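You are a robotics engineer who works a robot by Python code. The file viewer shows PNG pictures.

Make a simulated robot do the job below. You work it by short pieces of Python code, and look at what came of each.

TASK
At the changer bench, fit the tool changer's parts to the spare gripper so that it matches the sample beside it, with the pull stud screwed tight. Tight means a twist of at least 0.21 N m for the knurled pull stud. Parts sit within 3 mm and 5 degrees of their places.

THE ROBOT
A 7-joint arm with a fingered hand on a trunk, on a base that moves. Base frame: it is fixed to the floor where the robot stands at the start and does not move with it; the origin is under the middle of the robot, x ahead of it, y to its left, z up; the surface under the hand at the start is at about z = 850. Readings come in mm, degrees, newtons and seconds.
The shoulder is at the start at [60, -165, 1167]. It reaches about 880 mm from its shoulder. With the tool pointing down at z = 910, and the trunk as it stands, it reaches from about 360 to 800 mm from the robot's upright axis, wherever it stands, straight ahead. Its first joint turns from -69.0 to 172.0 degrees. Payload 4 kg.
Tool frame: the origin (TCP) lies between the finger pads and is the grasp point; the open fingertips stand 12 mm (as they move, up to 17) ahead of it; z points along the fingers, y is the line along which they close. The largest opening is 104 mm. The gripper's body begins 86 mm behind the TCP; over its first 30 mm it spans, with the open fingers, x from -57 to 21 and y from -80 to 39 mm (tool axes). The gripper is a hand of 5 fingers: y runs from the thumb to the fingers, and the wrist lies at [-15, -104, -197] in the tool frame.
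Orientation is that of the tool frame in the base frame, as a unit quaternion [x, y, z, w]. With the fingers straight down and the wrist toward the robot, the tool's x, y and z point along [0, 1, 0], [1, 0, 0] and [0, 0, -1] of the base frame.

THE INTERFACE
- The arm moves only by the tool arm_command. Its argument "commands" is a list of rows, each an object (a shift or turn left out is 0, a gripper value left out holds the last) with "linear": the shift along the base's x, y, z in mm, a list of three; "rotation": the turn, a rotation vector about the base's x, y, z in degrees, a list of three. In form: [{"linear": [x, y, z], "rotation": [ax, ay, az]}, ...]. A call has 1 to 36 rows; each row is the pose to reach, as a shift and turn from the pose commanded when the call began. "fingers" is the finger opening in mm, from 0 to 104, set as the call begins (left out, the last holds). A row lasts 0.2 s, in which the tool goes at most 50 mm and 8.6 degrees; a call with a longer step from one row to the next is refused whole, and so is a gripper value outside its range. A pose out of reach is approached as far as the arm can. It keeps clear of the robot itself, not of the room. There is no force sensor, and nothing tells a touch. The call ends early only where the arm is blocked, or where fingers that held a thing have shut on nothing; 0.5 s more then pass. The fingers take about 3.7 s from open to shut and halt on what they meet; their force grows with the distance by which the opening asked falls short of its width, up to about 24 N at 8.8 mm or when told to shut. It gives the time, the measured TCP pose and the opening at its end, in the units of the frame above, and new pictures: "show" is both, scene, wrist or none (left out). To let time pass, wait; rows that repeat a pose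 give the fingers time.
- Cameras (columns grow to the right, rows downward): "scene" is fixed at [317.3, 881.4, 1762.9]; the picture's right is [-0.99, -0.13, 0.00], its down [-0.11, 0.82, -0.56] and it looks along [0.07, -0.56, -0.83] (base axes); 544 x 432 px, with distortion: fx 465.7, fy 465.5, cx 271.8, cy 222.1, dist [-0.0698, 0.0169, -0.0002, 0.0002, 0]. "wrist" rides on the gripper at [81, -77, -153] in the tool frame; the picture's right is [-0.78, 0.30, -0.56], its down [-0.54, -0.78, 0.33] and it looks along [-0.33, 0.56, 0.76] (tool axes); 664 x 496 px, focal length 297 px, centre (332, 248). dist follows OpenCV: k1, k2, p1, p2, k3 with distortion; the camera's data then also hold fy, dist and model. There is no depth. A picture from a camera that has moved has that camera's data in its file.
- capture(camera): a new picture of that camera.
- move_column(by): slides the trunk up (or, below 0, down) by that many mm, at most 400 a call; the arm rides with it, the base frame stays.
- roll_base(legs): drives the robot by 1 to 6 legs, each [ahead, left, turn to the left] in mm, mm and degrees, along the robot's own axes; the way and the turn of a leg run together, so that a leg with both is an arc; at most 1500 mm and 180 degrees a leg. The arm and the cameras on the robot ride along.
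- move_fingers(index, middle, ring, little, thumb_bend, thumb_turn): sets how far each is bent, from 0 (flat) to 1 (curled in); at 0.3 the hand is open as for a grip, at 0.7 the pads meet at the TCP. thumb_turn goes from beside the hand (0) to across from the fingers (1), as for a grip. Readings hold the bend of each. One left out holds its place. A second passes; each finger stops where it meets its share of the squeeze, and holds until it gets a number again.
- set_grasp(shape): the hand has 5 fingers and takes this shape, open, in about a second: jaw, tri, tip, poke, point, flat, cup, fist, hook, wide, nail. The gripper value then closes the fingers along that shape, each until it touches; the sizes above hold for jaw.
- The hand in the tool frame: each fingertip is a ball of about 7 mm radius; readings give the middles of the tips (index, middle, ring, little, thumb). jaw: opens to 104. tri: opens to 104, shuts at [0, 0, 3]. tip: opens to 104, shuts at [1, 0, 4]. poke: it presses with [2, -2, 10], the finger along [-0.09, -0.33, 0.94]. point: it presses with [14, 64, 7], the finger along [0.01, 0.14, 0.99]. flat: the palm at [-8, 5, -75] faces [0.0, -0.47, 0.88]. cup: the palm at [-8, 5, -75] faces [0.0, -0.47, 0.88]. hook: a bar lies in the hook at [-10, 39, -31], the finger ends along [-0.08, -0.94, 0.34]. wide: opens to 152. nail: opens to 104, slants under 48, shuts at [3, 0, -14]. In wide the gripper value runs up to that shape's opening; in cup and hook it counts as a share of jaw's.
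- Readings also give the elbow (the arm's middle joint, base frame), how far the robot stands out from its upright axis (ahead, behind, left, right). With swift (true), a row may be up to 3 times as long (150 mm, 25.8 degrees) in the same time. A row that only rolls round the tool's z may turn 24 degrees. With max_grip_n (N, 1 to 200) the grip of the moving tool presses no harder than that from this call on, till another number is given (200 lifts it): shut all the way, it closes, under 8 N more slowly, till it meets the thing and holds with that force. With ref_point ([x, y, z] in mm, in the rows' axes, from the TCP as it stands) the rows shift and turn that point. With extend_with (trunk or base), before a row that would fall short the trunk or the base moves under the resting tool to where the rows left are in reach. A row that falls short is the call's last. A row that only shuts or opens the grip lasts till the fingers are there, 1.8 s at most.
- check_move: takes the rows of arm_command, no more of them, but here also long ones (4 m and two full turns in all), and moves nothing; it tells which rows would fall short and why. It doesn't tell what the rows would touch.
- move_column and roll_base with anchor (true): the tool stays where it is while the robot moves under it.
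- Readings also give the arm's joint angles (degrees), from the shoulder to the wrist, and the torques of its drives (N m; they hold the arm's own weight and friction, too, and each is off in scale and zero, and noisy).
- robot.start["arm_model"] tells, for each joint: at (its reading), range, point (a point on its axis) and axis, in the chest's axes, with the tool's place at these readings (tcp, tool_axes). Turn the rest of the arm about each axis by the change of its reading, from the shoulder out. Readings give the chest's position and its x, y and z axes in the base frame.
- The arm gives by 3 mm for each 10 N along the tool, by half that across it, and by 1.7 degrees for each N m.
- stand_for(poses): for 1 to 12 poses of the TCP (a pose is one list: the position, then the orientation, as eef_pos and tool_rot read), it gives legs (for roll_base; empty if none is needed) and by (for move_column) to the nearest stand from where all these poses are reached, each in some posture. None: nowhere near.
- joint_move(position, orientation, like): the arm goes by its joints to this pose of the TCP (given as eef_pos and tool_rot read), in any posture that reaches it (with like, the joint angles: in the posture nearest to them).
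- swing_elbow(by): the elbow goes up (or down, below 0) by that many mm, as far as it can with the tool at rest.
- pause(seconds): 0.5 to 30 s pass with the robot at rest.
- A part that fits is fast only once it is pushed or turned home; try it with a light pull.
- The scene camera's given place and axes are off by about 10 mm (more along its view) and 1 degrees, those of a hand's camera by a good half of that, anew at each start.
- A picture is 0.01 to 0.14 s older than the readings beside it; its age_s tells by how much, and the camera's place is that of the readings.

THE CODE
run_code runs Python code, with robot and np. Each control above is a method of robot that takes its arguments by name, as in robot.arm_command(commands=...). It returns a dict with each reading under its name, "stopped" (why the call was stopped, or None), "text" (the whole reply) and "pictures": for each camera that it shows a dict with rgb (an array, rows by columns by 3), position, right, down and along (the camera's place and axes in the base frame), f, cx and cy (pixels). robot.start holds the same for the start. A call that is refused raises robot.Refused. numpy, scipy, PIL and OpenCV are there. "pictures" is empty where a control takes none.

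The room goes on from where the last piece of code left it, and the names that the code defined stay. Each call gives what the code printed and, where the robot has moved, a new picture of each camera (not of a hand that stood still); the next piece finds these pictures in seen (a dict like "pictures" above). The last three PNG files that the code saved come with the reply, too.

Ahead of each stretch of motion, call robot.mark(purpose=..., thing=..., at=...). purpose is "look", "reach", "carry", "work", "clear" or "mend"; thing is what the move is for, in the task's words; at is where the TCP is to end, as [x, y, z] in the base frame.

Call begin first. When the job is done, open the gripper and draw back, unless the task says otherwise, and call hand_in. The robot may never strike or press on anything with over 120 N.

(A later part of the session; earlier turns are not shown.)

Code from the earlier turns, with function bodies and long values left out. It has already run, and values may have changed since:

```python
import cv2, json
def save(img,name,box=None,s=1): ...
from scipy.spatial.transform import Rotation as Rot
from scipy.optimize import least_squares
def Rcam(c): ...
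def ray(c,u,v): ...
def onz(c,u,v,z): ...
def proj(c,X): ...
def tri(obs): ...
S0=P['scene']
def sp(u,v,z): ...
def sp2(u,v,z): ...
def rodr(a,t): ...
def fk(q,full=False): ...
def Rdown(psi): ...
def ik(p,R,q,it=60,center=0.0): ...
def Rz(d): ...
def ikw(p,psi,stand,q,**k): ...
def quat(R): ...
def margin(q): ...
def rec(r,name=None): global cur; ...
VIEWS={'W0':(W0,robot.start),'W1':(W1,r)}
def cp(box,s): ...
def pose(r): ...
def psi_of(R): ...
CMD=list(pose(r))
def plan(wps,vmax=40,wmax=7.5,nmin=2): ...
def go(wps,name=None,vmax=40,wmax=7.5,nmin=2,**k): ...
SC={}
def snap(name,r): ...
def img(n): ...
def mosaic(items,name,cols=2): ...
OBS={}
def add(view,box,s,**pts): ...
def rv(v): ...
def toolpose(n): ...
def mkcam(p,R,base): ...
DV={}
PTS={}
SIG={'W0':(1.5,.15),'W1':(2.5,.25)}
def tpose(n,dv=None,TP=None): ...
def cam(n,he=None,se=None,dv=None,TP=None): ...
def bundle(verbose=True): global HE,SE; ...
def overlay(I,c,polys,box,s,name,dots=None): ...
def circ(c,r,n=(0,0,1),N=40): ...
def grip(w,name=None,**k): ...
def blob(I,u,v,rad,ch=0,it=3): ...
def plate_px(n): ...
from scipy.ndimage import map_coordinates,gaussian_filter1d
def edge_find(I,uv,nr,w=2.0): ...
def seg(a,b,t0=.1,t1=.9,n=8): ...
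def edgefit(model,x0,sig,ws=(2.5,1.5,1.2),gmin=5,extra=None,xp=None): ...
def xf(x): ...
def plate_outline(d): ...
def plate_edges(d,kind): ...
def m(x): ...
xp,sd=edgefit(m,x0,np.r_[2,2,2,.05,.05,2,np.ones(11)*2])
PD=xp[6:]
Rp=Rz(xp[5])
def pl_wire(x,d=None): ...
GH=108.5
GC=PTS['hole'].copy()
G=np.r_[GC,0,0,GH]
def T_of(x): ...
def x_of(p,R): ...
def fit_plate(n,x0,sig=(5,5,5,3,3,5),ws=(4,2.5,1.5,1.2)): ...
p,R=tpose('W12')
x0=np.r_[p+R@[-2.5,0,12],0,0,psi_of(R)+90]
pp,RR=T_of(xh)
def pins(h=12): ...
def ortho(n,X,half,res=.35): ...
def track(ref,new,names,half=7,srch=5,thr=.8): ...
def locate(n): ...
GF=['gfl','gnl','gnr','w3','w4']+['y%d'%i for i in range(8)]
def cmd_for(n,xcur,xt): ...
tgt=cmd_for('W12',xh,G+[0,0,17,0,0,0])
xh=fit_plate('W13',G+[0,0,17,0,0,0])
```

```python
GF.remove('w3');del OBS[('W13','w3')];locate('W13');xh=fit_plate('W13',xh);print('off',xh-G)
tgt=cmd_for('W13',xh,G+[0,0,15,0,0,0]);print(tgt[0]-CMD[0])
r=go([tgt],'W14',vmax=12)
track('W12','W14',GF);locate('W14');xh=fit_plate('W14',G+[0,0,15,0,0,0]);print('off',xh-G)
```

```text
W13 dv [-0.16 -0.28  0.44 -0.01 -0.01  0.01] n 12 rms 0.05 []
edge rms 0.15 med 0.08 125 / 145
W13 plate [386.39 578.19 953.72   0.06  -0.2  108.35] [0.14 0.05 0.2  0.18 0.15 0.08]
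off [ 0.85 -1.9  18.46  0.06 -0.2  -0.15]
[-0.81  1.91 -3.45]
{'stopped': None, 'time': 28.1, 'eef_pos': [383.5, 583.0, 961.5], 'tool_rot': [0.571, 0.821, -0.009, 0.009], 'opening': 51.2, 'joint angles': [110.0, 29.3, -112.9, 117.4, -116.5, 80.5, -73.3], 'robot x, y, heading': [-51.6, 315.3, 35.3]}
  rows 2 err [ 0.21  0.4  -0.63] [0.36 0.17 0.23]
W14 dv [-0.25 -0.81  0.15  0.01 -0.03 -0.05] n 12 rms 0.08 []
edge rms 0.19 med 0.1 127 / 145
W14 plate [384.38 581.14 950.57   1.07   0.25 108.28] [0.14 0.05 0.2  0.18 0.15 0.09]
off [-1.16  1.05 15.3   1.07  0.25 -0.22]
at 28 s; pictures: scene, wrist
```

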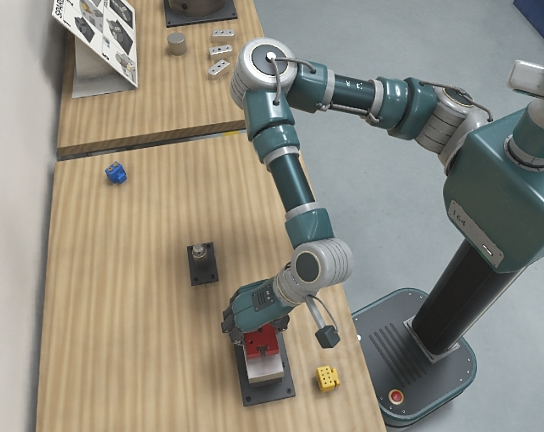

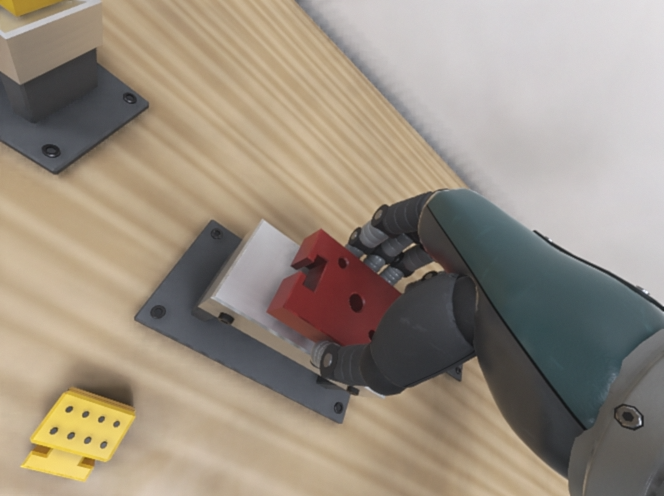

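```python
def intool(n,x):
    p,R=tpose(n);pp,RR=T_of(x);print(n,'tool',p,np.degrees(Rot.from_matrix(R@CMD[1].T).as_rotvec()),'part in tool',R.T@(pp-p),np.degrees(Rot.from_matrix(R.T@RR@np.diag([1,-1,-1])).as_rotvec()))
intool('W14',xh)
intool('W13',fit_plate('W13',G+[1,-2,18.4,0,0,0]))
for n in('W14b','W14c'):
    snap(n,r);print(VIEWS[n][0]['position'],VIEWS['W14'][0]['position']);track('W12',n,GF);locate(n);xh=fit_plate(n,xh);print('off',xh-G);intool(n,xh)
for n in('W12','W13','W14'):print(VIEWS[n][1]['joint torques'],VIEWS[n][1]['fingertips'],VIEWS[n][1]['chest position'])
```

```text
W14 tool [383.84 582.61 962.28] [0.36 0.25 0.16] part in tool [-1.27  0.07 11.75] [-0.42  2.51  2.01]
edge rms 0.15 med 0.08 125 / 145
W13 plate [386.4  578.19 953.72   0.05  -0.21 108.35] [0.14 0.05 0.2  0.18 0.15 0.08]
W13 tool [385.32 580.29 965.58] [ 0.4  -0.34 -0.32] part in tool [-2.02  0.25 11.93] [0.05 1.55 1.45]
[ 283.5  637.  1113.8] [ 283.5  637.  1113.8]
W14b dv [-0.25 -0.81  0.15  0.01 -0.02 -0.05] n 12 rms 0.08 []
edge rms 0.19 med 0.1 127 / 145
W14b plate [384.39 581.13 950.55   1.06   0.2  108.27] [0.15 0.05 0.21 0.18 0.16 0.09]
off [-1.15  1.04 15.28  1.06  0.2  -0.23]
W14b tool [383.84 582.6  962.28] [0.36 0.25 0.16] part in tool [-1.29  0.07 11.76] [-0.46  2.49  2.02]
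[ 283.5  637.  1113.8] [ 283.5  637.  1113.8]
W14c dv [-0.24 -0.81  0.14  0.01 -0.02 -0.05] n 12 rms 0.08 []
edge rms 0.2 med 0.1 128 / 145
W14c plate [384.38 581.14 950.55   1.07   0.24 108.26] [0.15 0.05 0.21 0.18 0.16 0.09]
off [-1.16  1.05 15.28  1.07  0.24 -0.24]
W14c tool [383.84 582.61 962.28] [0.36 0.25 0.16] part in tool [-1.27  0.07 11.76] [-0.43  2.51  2.02]
[14.95, 1.05, 5.61, -1.88, -1.23, 0.18, -0.38] [[5.9, 32.9, 4.1], [-10.5, 33.2, 3.9], [-28.1, 33.3, -0.4], [-42.9, 28.8, -12.4], [0.4, -34.0, 2.6]] [-51.1, 316.1, 1166.1]
[15.12, 0.59, 5.5, -2.07, -1.24, 0.19, -0.39] [[5.9, 32.9, 4.1], [-10.5, 33.2, 3.9], [-28.1, 33.3, -0.4], [-42.9, 28.8, -12.4], [0.4, -34.0, 2.6]] [-51.2, 316.3, 1166.1]
[15.61, 0.63, 5.72, -1.79, -1.2, 0.27, -0.39] [[7.5, 33.0, 4.0], [-11.7, 33.0, 4.1], [-27.0, 32.2, 1.4], [-42.9, 28.8, -12.4], [1.1, -34.3, 2.7]] [-51.0, 316.3, 1166.1]
at 28 s; pictures: none, as the robot has not moved
```

```python
t1=cmd_for('W14',xh,G+[0,0,14.3,0,0,0]);t2=cmd_for('W14',xh,G+[0,0,11,0,0,0]);print(t1[0]-CMD[0])
r=go([t1,t2],'W15',vmax=1.5)
track('W12','W15',GF);locate('W15');xh=fit_plate('W15',G+[0,0,12,0,0,0]);print('off',xh-G);intool('W15',xh);print(r['joint torques'],r['fingertips'])
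```

```text
[ 1.1  -0.84 -1.01]
{'stopped': None, 'time': 29.4, 'eef_pos': [385.9, 581.7, 957.3], 'tool_rot': [0.571, 0.821, -0.017, 0.016], 'opening': 51.2, 'joint angles': [109.7, 28.6, -113.4, 116.7, -116.4, 80.9, -73.8], 'robot x, y, heading': [-51.6, 315.3, 35.3]}
  rows 5 err [ 1.51 -0.07 -0.52] [ 0.22  0.29 -0.01]
W15 dv [-0.72 -0.2   0.13  0.04 -0.05 -0.07] n 12 rms 0.08 []
edge rms 0.18 med 0.1 124 / 145
W15 plate [385.73 579.74 945.39  -1.26  -0.34 108.36] [0.17 0.05 0.22 0.19 0.16 0.1 ]
off [ 0.19 -0.35 10.12 -1.26 -0.34 -0.14]
W15 tool [385.15 581.93 957.44] [ 0.25  0.23 -0.06] part in tool [-1.71 -0.11 12.15] [-0.34  1.31  1.95]
[15.47, 1.36, 5.47, -1.97, -1.26, 0.17, -0.39] [[5.8, 33.0, 4.3], [-10.8, 33.5, 4.0], [-27.0, 32.2, 1.4], [-42.9, 28.8, -12.4], [-0.1, -34.3, 2.5]]
at 29 s; pictures: scene, wrist
```

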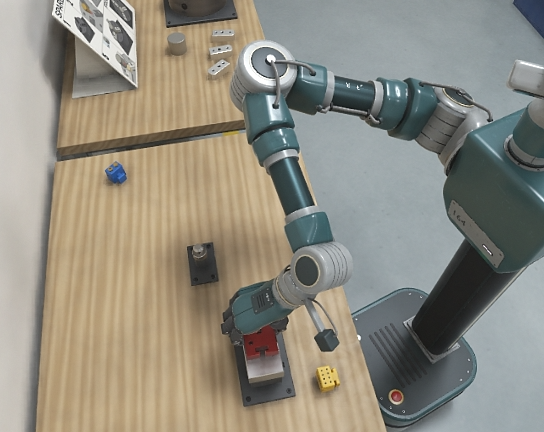

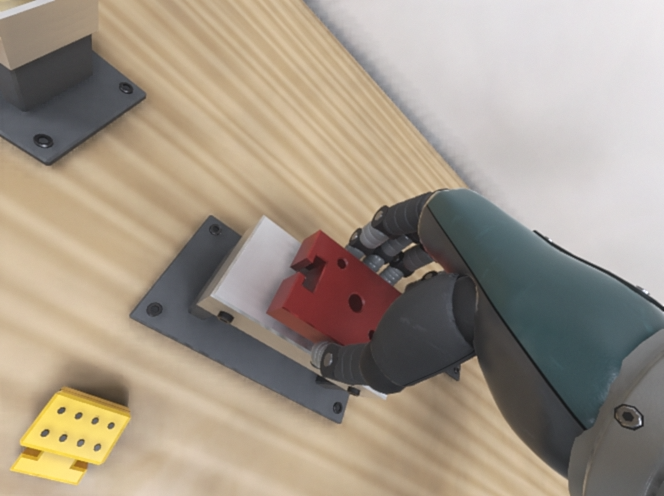

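```python
t=cmd_for('W15',xh,G+[0,0,-1.5,-0.3,0,0])
r=go([t],'W16',vmax=3)
track('W12','W16',GF);locate('W16');xh=fit_plate('W16',G+[0,0,1,0,0,0]);print('off',xh-G);intool('W16',xh);print(r['joint torques'],r['fingertips'])
overlay(img('W16'),cam('W16'),pl_wire(xh)+pins(13),(160,200,420,400),5,'w1.png')
```

```text
{'stopped': None, 'time': 31.1, 'eef_pos': [384.8, 583.6, 948.6], 'tool_rot': [0.57, 0.821, -0.012, 0.011], 'opening': 51.3, 'joint angles': [108.5, 28.9, -114.0, 117.1, -118.5, 80.0, -72.7], 'robot x, y, heading': [-51.6, 315.3, 35.3]}
  rows 6 err [0.54 1.69 2.36] [ 0.05  0.09 -0.05]
W16 dv [ 0.24 -1.01 -0.12  0.04 -0.1   0.02] n 12 rms 0.11 []
edge rms 0.18 med 0.1 126 / 145
W16 plate [385.96 579.88 936.08  -0.1   -0.23 108.53] [0.17 0.05 0.22 0.18 0.16 0.1 ]
off [ 0.42 -0.21  0.81 -0.1  -0.23  0.03]
W16 tool [385.26 582.07 947.82] [ 0.17 -0.04  0.01] part in tool [-1.93 -0.07 11.81] [-0.4   1.59  1.99]
[14.39, 0.19, 4.83, -1.12, -0.64, -0.03, -0.38] [[5.8, 33.0, 4.3], [-11.0, 33.7, 2.6], [-27.0, 32.2, 1.4], [-42.9, 28.8, -12.4], [-0.1, -34.3, 2.5]]
at 31 s; pictures: scene, wrist, w1.png
```

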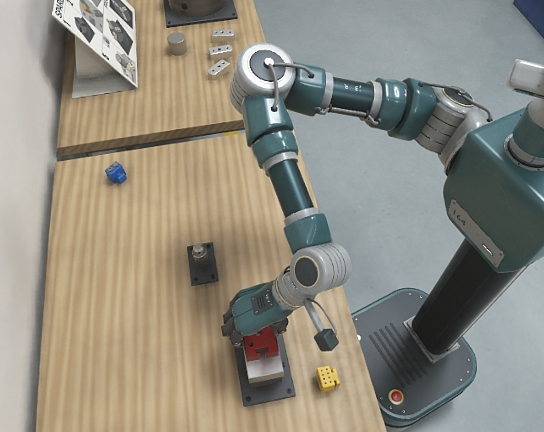

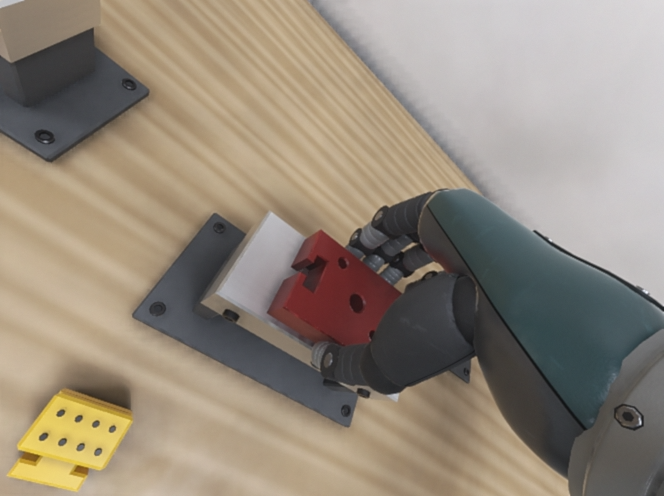

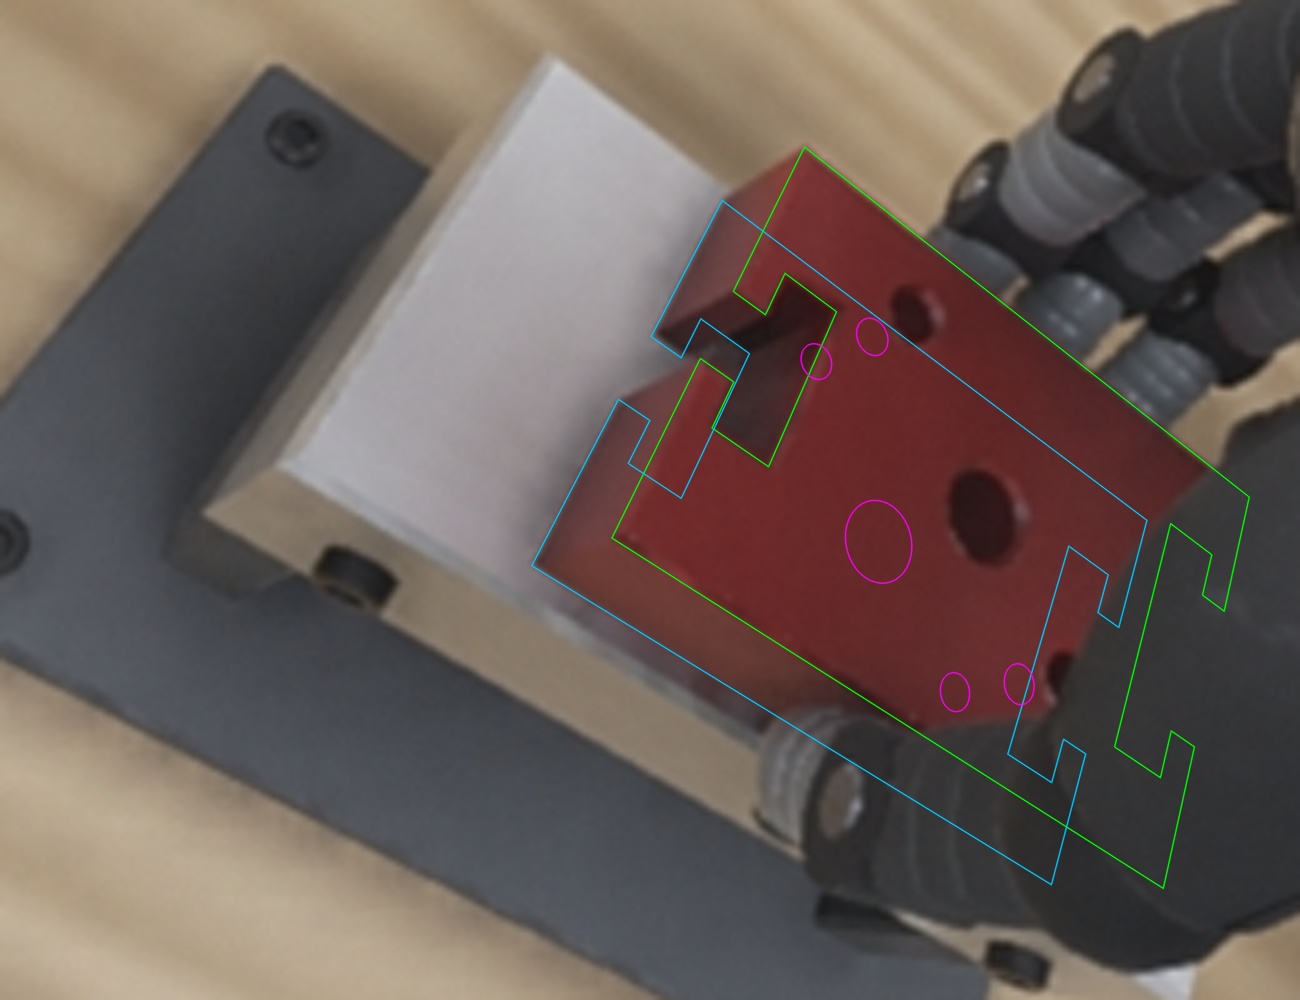

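```python
robot.mark(purpose='work',thing='red adapter plate (press home)',at=[385,582,947])
r=go([(CMD[0]+[0.5,0,-2.5],CMD[1])],'W17',vmax=3)
track('W12','W17',GF);locate('W17');xh=fit_plate('W17',G+[0,0,1,0,0,0]);print('off',xh-G);intool('W17',xh);print(r['joint torques'],r['fingertips'])
save(img('W11'),'w1.png',s=2)
mosaic([('W0',(90,110),60,60,11),(S0['rgb'],(180,235),40,40,16),('W1',(255,118),40,40,16),(SC['W12']['rgb'],(180,235),40,40,16)],'w2.png')
```

```text
{'stopped': None, 'time': 32.0, 'eef_pos': [385.4, 582.7, 946.6], 'tool_rot': [0.57, 0.821, -0.012, 0.011], 'opening': 51.4, 'joint angles': [108.3, 28.8, -114.0, 116.8, -118.6, 79.9, -72.8], 'robot x, y, heading': [-51.6, 315.3, 35.3]}
  rows 3 err [0.64 0.79 2.86] [ 0.05  0.09 -0.05]
W17 dv [-0.17 -0.41  0.84  0.   -0.1   0.  ] n 12 rms 0.09 []
edge rms 0.21 med 0.1 121 / 145
W17 plate [385.99 579.83 936.1   -0.14  -0.13 108.46] [0.17 0.05 0.23 0.18 0.17 0.1 ]
off [ 0.45 -0.27  0.83 -0.14 -0.13 -0.04]
W17 tool [385.44 582.5  947.12] [ 0.11 -0.01 -0.05] part in tool [-2.35 -0.36 11.1 ] [-0.35  1.64  2.  ]
[12.7, -0.02, 3.83, -1.92, -0.66, -0.22, -0.46] [[5.8, 33.0, 4.3], [-11.0, 33.7, 2.6], [-27.7, 32.5, 0.7], [-42.9, 28.8, -12.4], [-0.1, -34.3, 2.5]]
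at 32 s; pictures: scene, wrist, w1.png, w2.png
```

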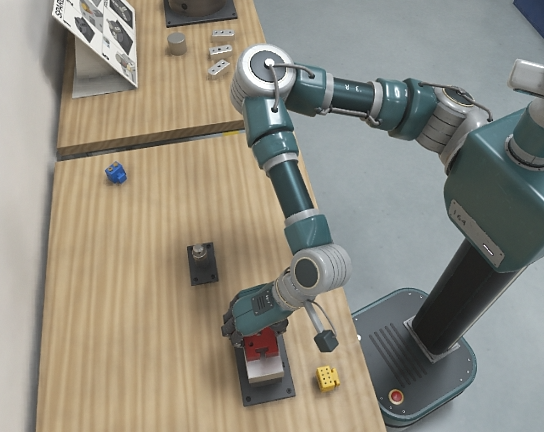

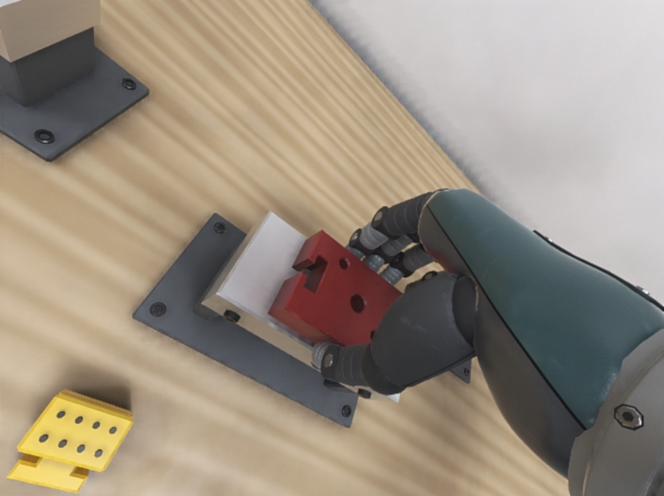

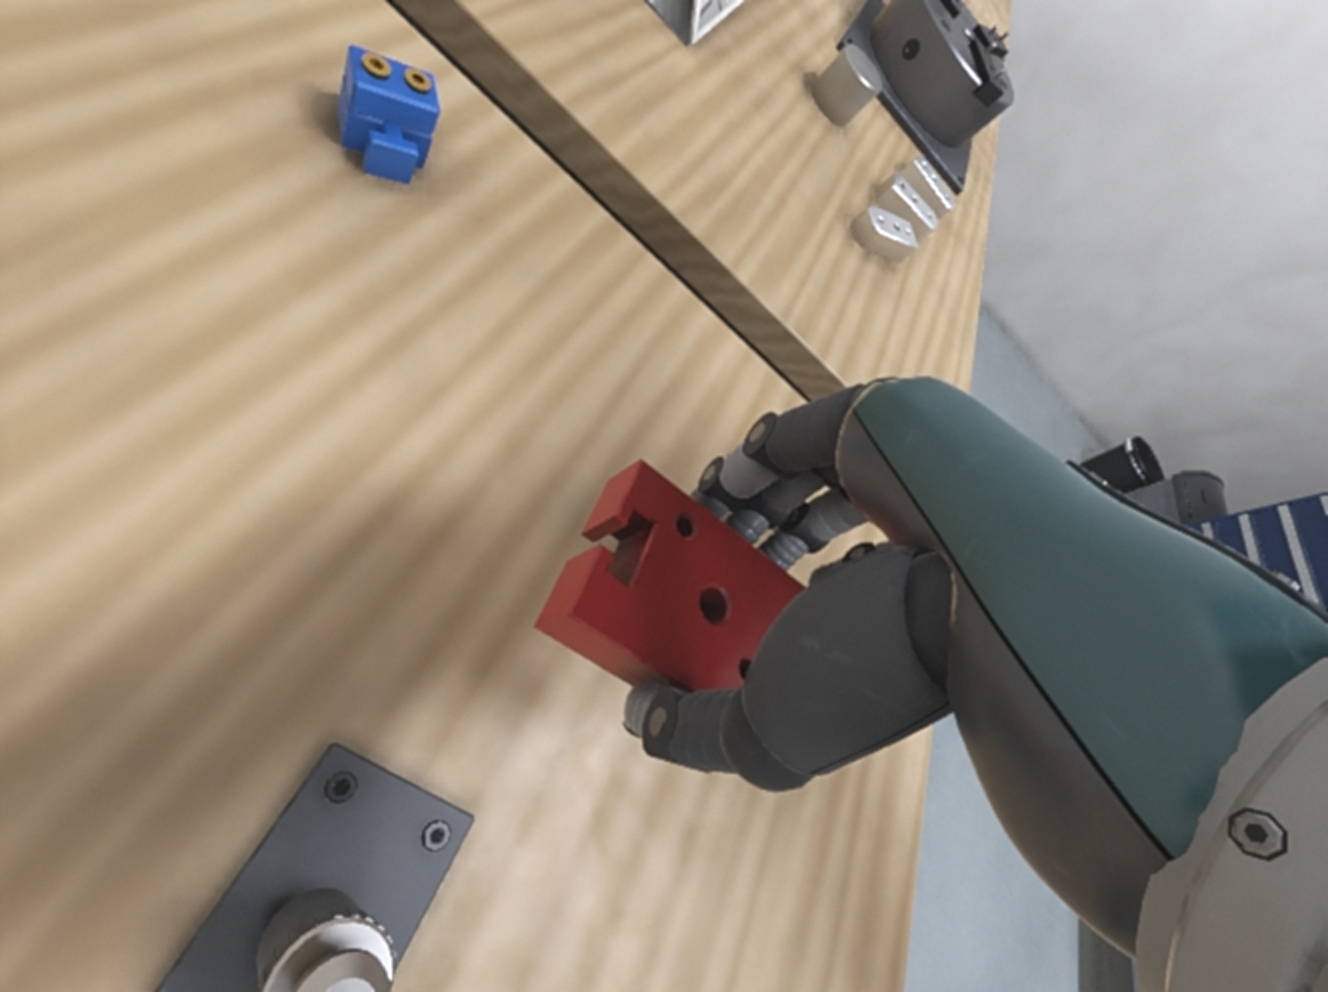

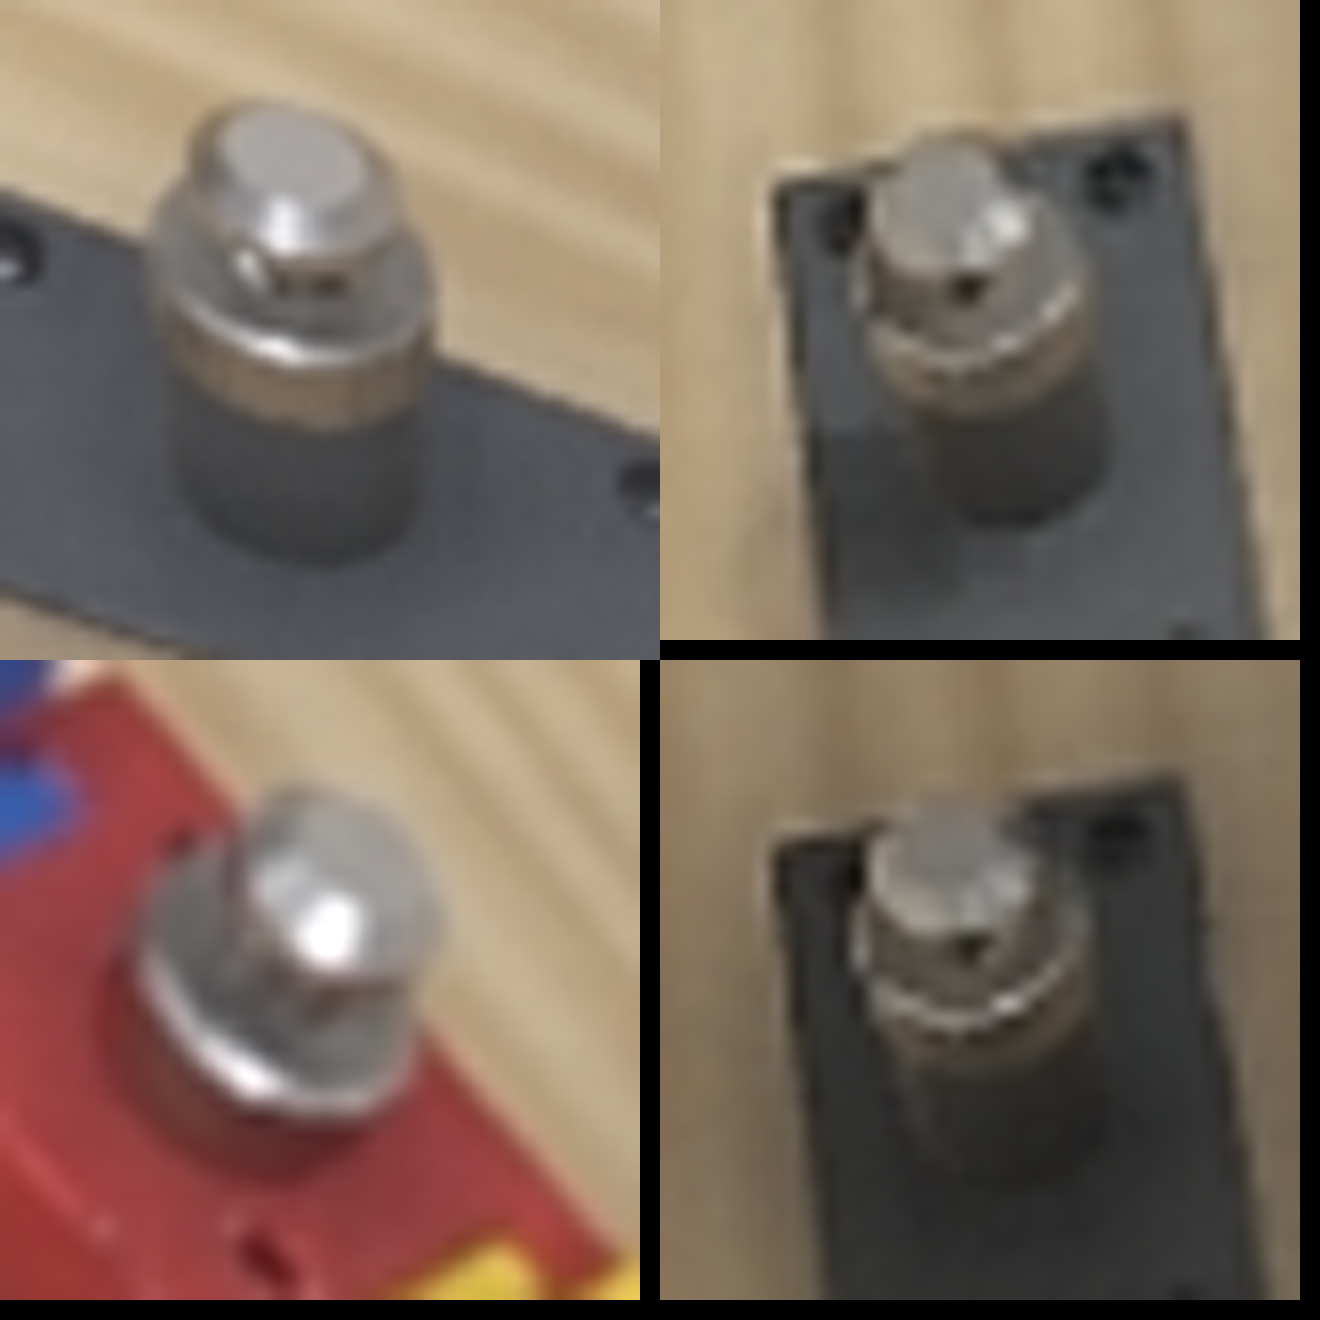

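```python
PLATE=np.r_[xh[:3],0,0,108.5]
robot.mark(purpose='clear',thing='red adapter plate',at=[392,572,985])
r=go([(CMD[0]+[0,0,3.5],CMD[1])],vmax=3,nmin=3,fingers=70)
r=go([(CMD[0]+[0,0,24],CMD[1]),((410,550,990),Rdown(24))],'W18',vmax=22)
robot.mark(purpose='reach',thing='knurled pull stud',at=[541.6,399,902])
r=rec(robot.set_grasp(shape='tri'))
r=go([((490,458,980),Rdown(37)),((541.5,399,948),Rdown(45))],'W19',fingers=50);print(r['fingertips'])
save(img('W19'),'w1.png',(230,220,430,420),6)
```

```text
{'stopped': None, 'time': 33.7, 'eef_pos': [385.7, 582.6, 948.7], 'tool_rot': [0.57, 0.821, -0.012, 0.01], 'opening': 69.9, 'joint angles': [108.4, 29.0, -114.0, 116.8, -118.4, 79.8, -73.0], 'robot x, y, heading': [-51.6, 315.3, 35.3]}
  rows 3 err [0.94 0.69 1.46] [ 0.12  0.19 -0.06]
{'stopped': None, 'time': 35.1, 'eef_pos': [411.4, 549.0, 990.0], 'tool_rot': [0.545, 0.839, -0.001, -0.001], 'opening': 69.9, 'joint angles': [113.9, 39.1, -113.3, 120.8, -116.1, 75.9, -82.5], 'robot x, y, heading': [-51.6, 315.3, 35.3]}
  rows 5 err [ 1.4 -1.   0. ] [-0.03  0.16 -0.01]
{'stopped': None, 'time': 36.0, 'eef_pos': [411.2, 549.0, 990.1], 'tool_rot': [0.545, 0.839, 0.0, -0.001], 'opening': 103.3, 'joint angles': [113.9, 39.1, -113.4, 120.8, -116.1, 76.0, -82.5], 'robot x, y, heading': [-51.6, 315.3, 35.3]}
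{'stopped': None, 'time': 37.9, 'eef_pos': [543.3, 400.4, 948.7], 'tool_rot': [0.381, 0.924, 0.001, -0.001], 'opening': 49.6, 'joint angles': [113.5, 72.3, -121.0, 112.7, -109.4, 48.1, -141.4], 'robot x, y, heading': [-51.6, 315.3, 35.3]}
  rows 7 err [1.8 1.4 0.7] [0.15 0.06 0.18]
[[8.2, 32.2, 4.2], [-8.3, 32.0, 3.9], [-25.2, -7.8, -55.9], [-36.0, -7.4, -61.7], [0.6, -31.8, 3.2]]
at 38 s; pictures: scene, wrist, w1.png
```

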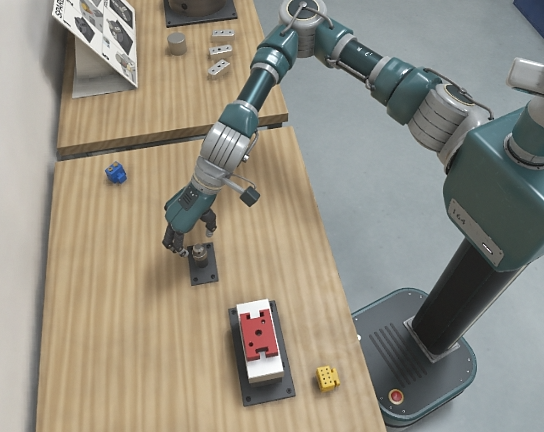

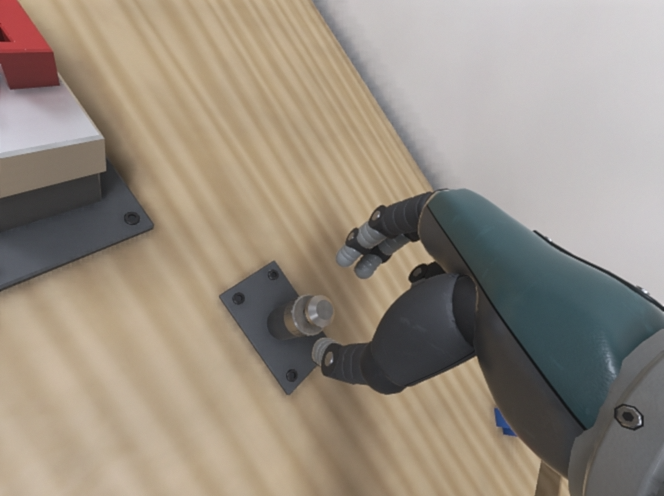

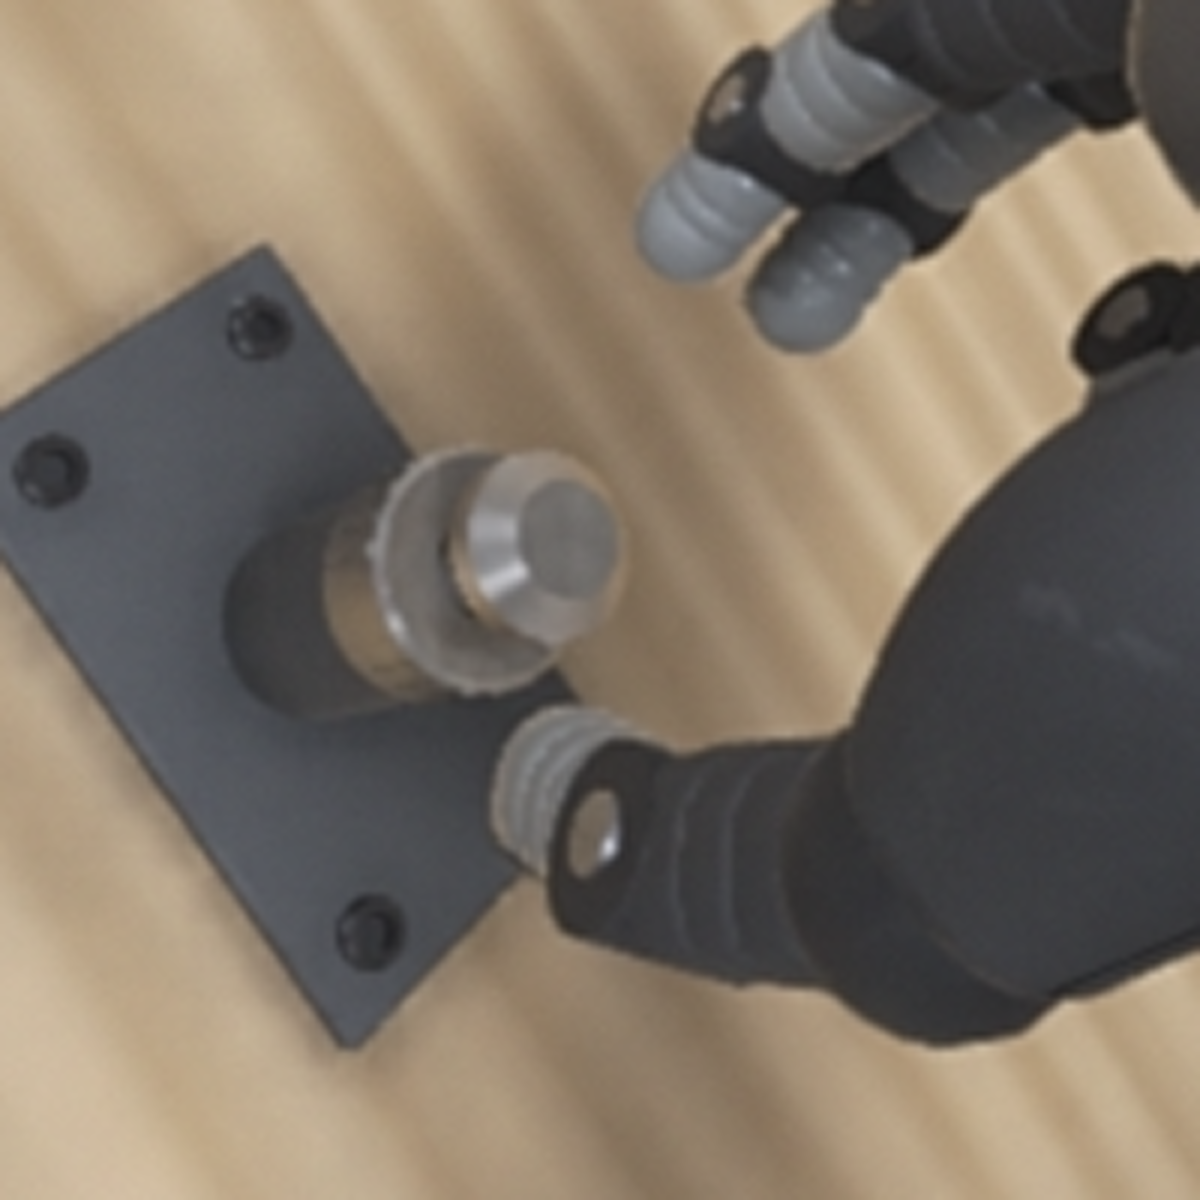

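```python
add('W19',(230,220),6,sfl=(261,326),snl=(52,470),snr=(372,931),stop=(569,540))
track('W3','W11',['sfr','snr','b1','b2'],half=5)
for n in('W15','W16','W17','W14','W14b','W14c'):
    for k in GF: OBS.pop((n,k),None)
track('W12','W18',GF)
bundle(['hole','stop','y0','b1','b2','sfl','snl','snr','sfr','pdb'])
GC=PTS['hole'].copy();G=np.r_[GC,0,0,GH]
def arc(c,X,r,z,a0,a1,n=14):
    """arc of the circle (r,z) of a body posed by X(.), angles from the side facing the camera"""
    o=X([0,0,0]);ex=X([1,0,0])-o;ey=X([0,1,0])-o;d=c['position']-o;b=np.arctan2(d@ey,d@ex)
    t=b+np.radians(np.linspace(a0,a1,n));return X(np.c_[r*np.cos(t),r*np.sin(t),np.full(n,z)])
SD0=np.array([6.5,11,-5,15,-20,-34])
def stud_edges(c,X,d,full=True):
    E=[arc(c,X,d[0],0,-170,170,24),arc(c,X,d[1],d[2],95,265),arc(c,X,d[3],d[4],90,115,4),arc(c,X,d[3],d[4],-115,-90,4),arc(c,X,d[3],d[4],-80,80)]
    if full:E+=[arc(c,X,d[3],d[5],-70,70)]
    return E
def m(x): return [(img(n),cam(n),stud_edges(cam(n),xf(np.r_[x[:5],0]),x[5:],n!='W3')) for n in('W19','W3','W0')]
xs,sd=edgefit(m,np.r_[PTS['stop'],0,0,SD0],np.r_[1,1,1,.5,.5,np.ones(6)*3],ws=(3,2,1.5));print(xs,sd);SD=xs[5:]
def stud_wire(x):
    X=xf(np.r_[x[:5],0]);return [(X(circ([0,0,z],r_)),(0,255,0)) for r_,z in((SD[0],0),(SD[1],SD[2]),(SD[3],SD[4]),(SD[3],SD[5]))]
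overlay(img('W19'),cam('W19'),stud_wire(xs),(255,280,345,350),12,'w1.png')
save(img('W18'),'w2.png',s=2)
```

```text
skip sfr 0.77
  skip snr 0.61
  skip gfl 0.74
W0 rms 0.13 [] [ 0.5  -0.56  0.62  0.12  0.12 -0.11]
W1 rms 0.12 [] [ 0.79  0.19 -1.29  0.05  0.02 -0.06]
W11 rms 0.02 [] [-0.01 -0.03  0.01 -0.   -0.   -0.01]
W12 rms 0.09 [] [ 0.24 -0.03  0.23  0.02 -0.04 -0.04]
W13 rms 0.04 [] [-0.11 -0.23  0.29  0.01  0.01  0.01]
W18 rms 0.08 [] [-0.28  0.59 -0.5   0.02 -0.02  0.03]
W19 rms 0.18 [] [ 0.02 -0.33 -0.22 -0.08 -0.05 -0.01]
W2 rms 0.09 [] [-0.03  0.08 -0.12  0.01  0.01  0.01]
W3 rms 0.12 [] [ 0.45 -0.2   0.47 -0.   -0.    0.02]
W4 rms 0.19 [] [ 0.12  0.02 -0.19  0.   -0.04 -0.  ]
W5 rms 0.1 [] [-0.49  0.25  0.02 -0.    0.03  0.04]
S rms 0.26 [('stop', array([-0.1, -0.8])), ('w3', array([-0.4,  1.1]))] 
HE [ 7.14 -2.81  1.07  0.43 -0.15 -0.46] [0.56 0.55 0.77 0.09 0.1  0.12]
SE [ 0.88 -9.62 -0.32  0.4  -0.31 -0.11]
b1 [816.2  188.67 889.74] [0.84 0.93 1.08]
b2 [807.33 172.67 889.61] [0.81 0.92 1.08]
hole [385.44 579.9  934.94] [0.61 0.44 1.22]
pdb [640.19 230.57 850.52] [0.4  0.47 0.93]
sfl [546.96 442.59 857.36] [0.43 0.39 0.9 ]
sfr [571.81 368.53 857.45] [0.39 0.38 0.9 ]
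snl [510.72 430.45 857.15] [0.39 0.36 0.9 ]
snr [535.71 356.52 857.42] [0.35 0.34 0.89]
stop [541.41 399.58 925.04] [0.38 0.35 0.87]
y0 [255.08 636.86 891.52] [0.54 0.5  1.26]
edge rms 0.39 med 0.15 194 / 208
[541.43 399.56 925.55  -0.19  -0.3    6.9   10.91  -3.34  15.18 -20.43 -33.79] [0.04 0.03 0.11 0.15 0.21 0.03 0.1  0.35 0.04 0.22 0.3 ]
at 38 s; pictures: w1.png, w2.png
```

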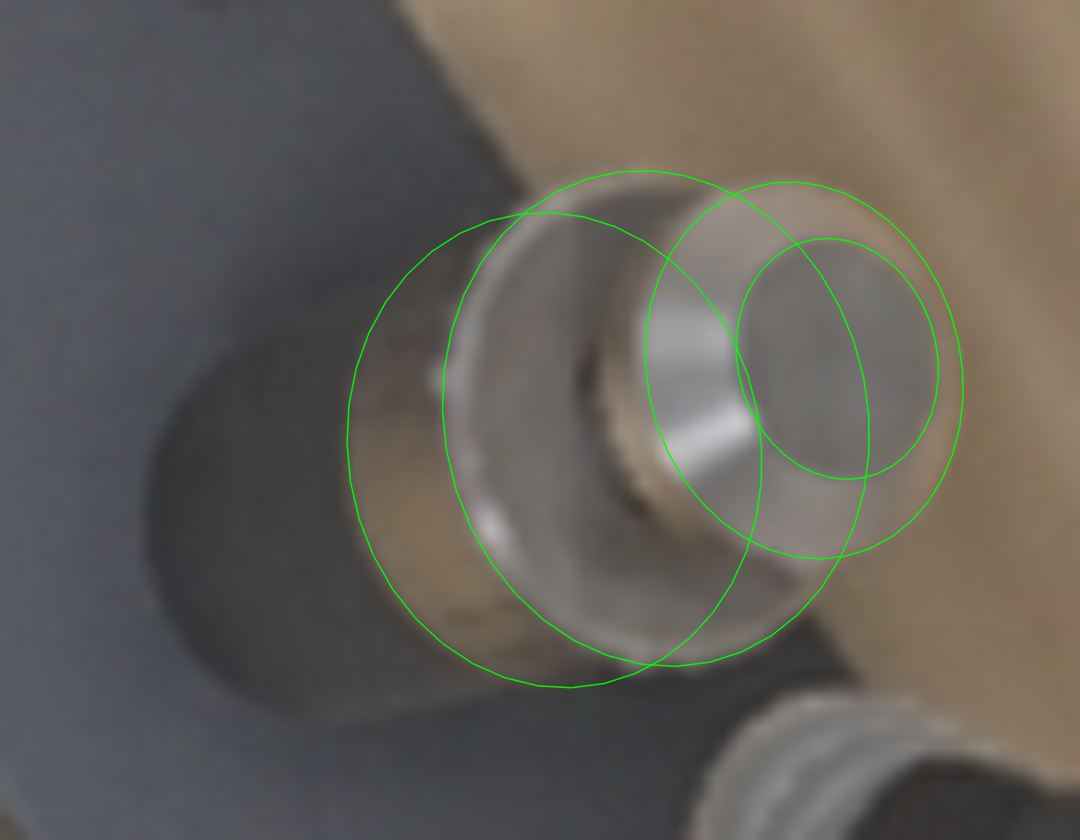

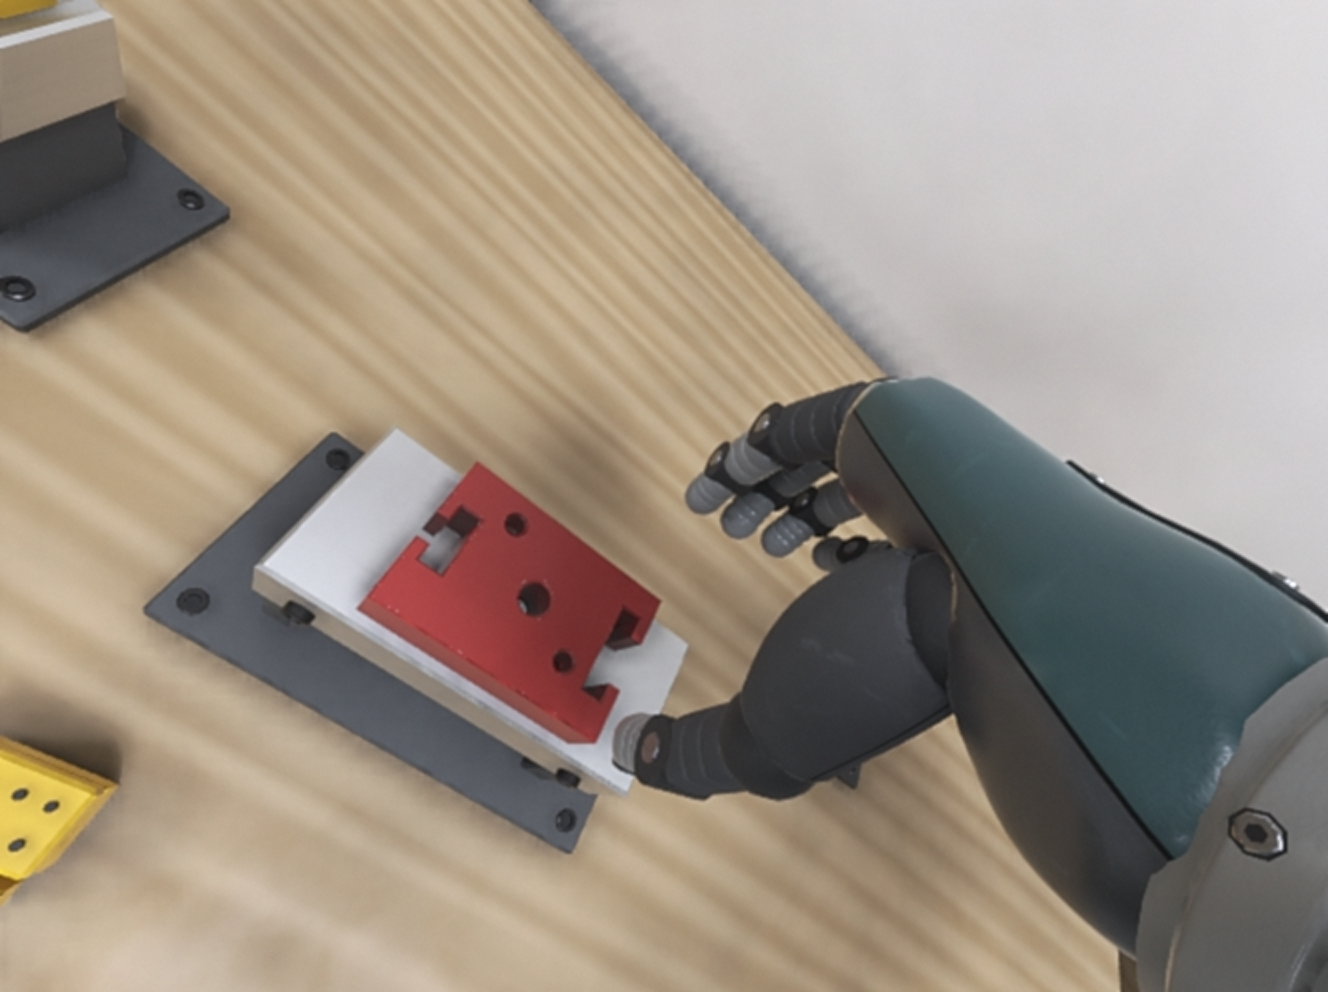

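```python
p,R=tpose('W19');err=p-CMD[0];print(err)
tp=np.array([541.45,399.55,902])-1.4*Rdown(45)[:,1]
r=go([(tp-err+[0,0,25],Rdown(45)),(tp-err,Rdown(45))],'W20',vmax=18)
SF=['sfl','snl','snr','sfr']
track('W19','W20',SF,thr=.75);locate('W20');print(tpose('W20')[0]-tp)
def fit_stud(n,x0,full=True,sig=(3,3,3,3,3),ws=(3,2,1.5)):
    c=cam(n);I=img(n)
    x,sd=edgefit(lambda x:[(I,c,stud_edges(c,xf(np.r_[x,0]),SD,full))],x0[:5],np.array(sig),ws=ws);print(n,'stud',x,sd);return x
overlay(img('W20'),cam('W20'),stud_wire(xs),(270,230,420,390),7,'w1.png')
if np.abs(tpose('W20')[0]-tp).max()<1.6:
    r=grip(21,'W21')
    robot.mark(purpose='carry',thing='knurled pull stud into the plate',at=[385,579,972])
    r=go([(CMD[0]+[0,0,10],CMD[1])],'W22',vmax=4);print(r['fingertips'])
    mosaic([('W21',(280,230),140,150,5),('W22',(280,230),140,150,5)],'w2.png')
```

```text
[ 1.39  0.89 -0.33]
{'stopped': None, 'time': 39.1, 'eef_pos': [539.2, 398.4, 902.3], 'tool_rot': [0.382, 0.924, 0.0, -0.001], 'opening': 49.6, 'joint angles': [107.4, 71.7, -122.2, 112.2, -116.5, 43.1, -136.8], 'robot x, y, heading': [-51.6, 315.3, 35.3]}
  rows 5 err [ 0.13  0.73 -0.03] [0.04 0.11 0.08]
  skip snr 0.52
  skip sfr 0.22
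W20 dv [ 1.35 -0.77  0.31 -0.01 -0.01  0.02] n 2 rms 0.05 []
[ 0.16 -0.22  0.24]
{'stopped': None, 'time': 40.4, 'eef_pos': [539.6, 399.9, 903.4], 'tool_rot': [0.382, 0.924, 0.001, -0.001], 'opening': 23.3, 'joint angles': [107.4, 71.6, -122.2, 112.1, -116.5, 43.1, -136.7], 'robot x, y, heading': [-51.6, 315.3, 35.3]}
[[8.6, 17.6, 4.2], [-8.7, 18.8, 4.1], [-24.3, -7.7, -60.5], [-36.4, -8.3, -65.6], [-0.2, -20.3, 2.6]] [0.62, 0.61, 0.98, 0.99, 0.6, 1.0]
{'stopped': None, 'time': 41.9, 'eef_pos': [540.0, 399.3, 912.4], 'tool_rot': [0.382, 0.924, 0.0, 0.0], 'opening': 22.7, 'joint angles': [110.5, 71.7, -124.1, 112.6, -115.0, 43.7, -137.2], 'robot x, y, heading': [-51.6, 315.3, 35.3]}
  rows 5 err [0.93 1.63 0.07] [0.   0.   0.08]
[[9.3, 17.6, 4.0], [-8.7, 18.8, 4.1], [-26.1, -4.0, -66.6], [-37.1, -6.4, -69.9], [-0.2, -20.3, 2.6]]
at 42 s; pictures: scene, wrist, w1.png, w2.png
```

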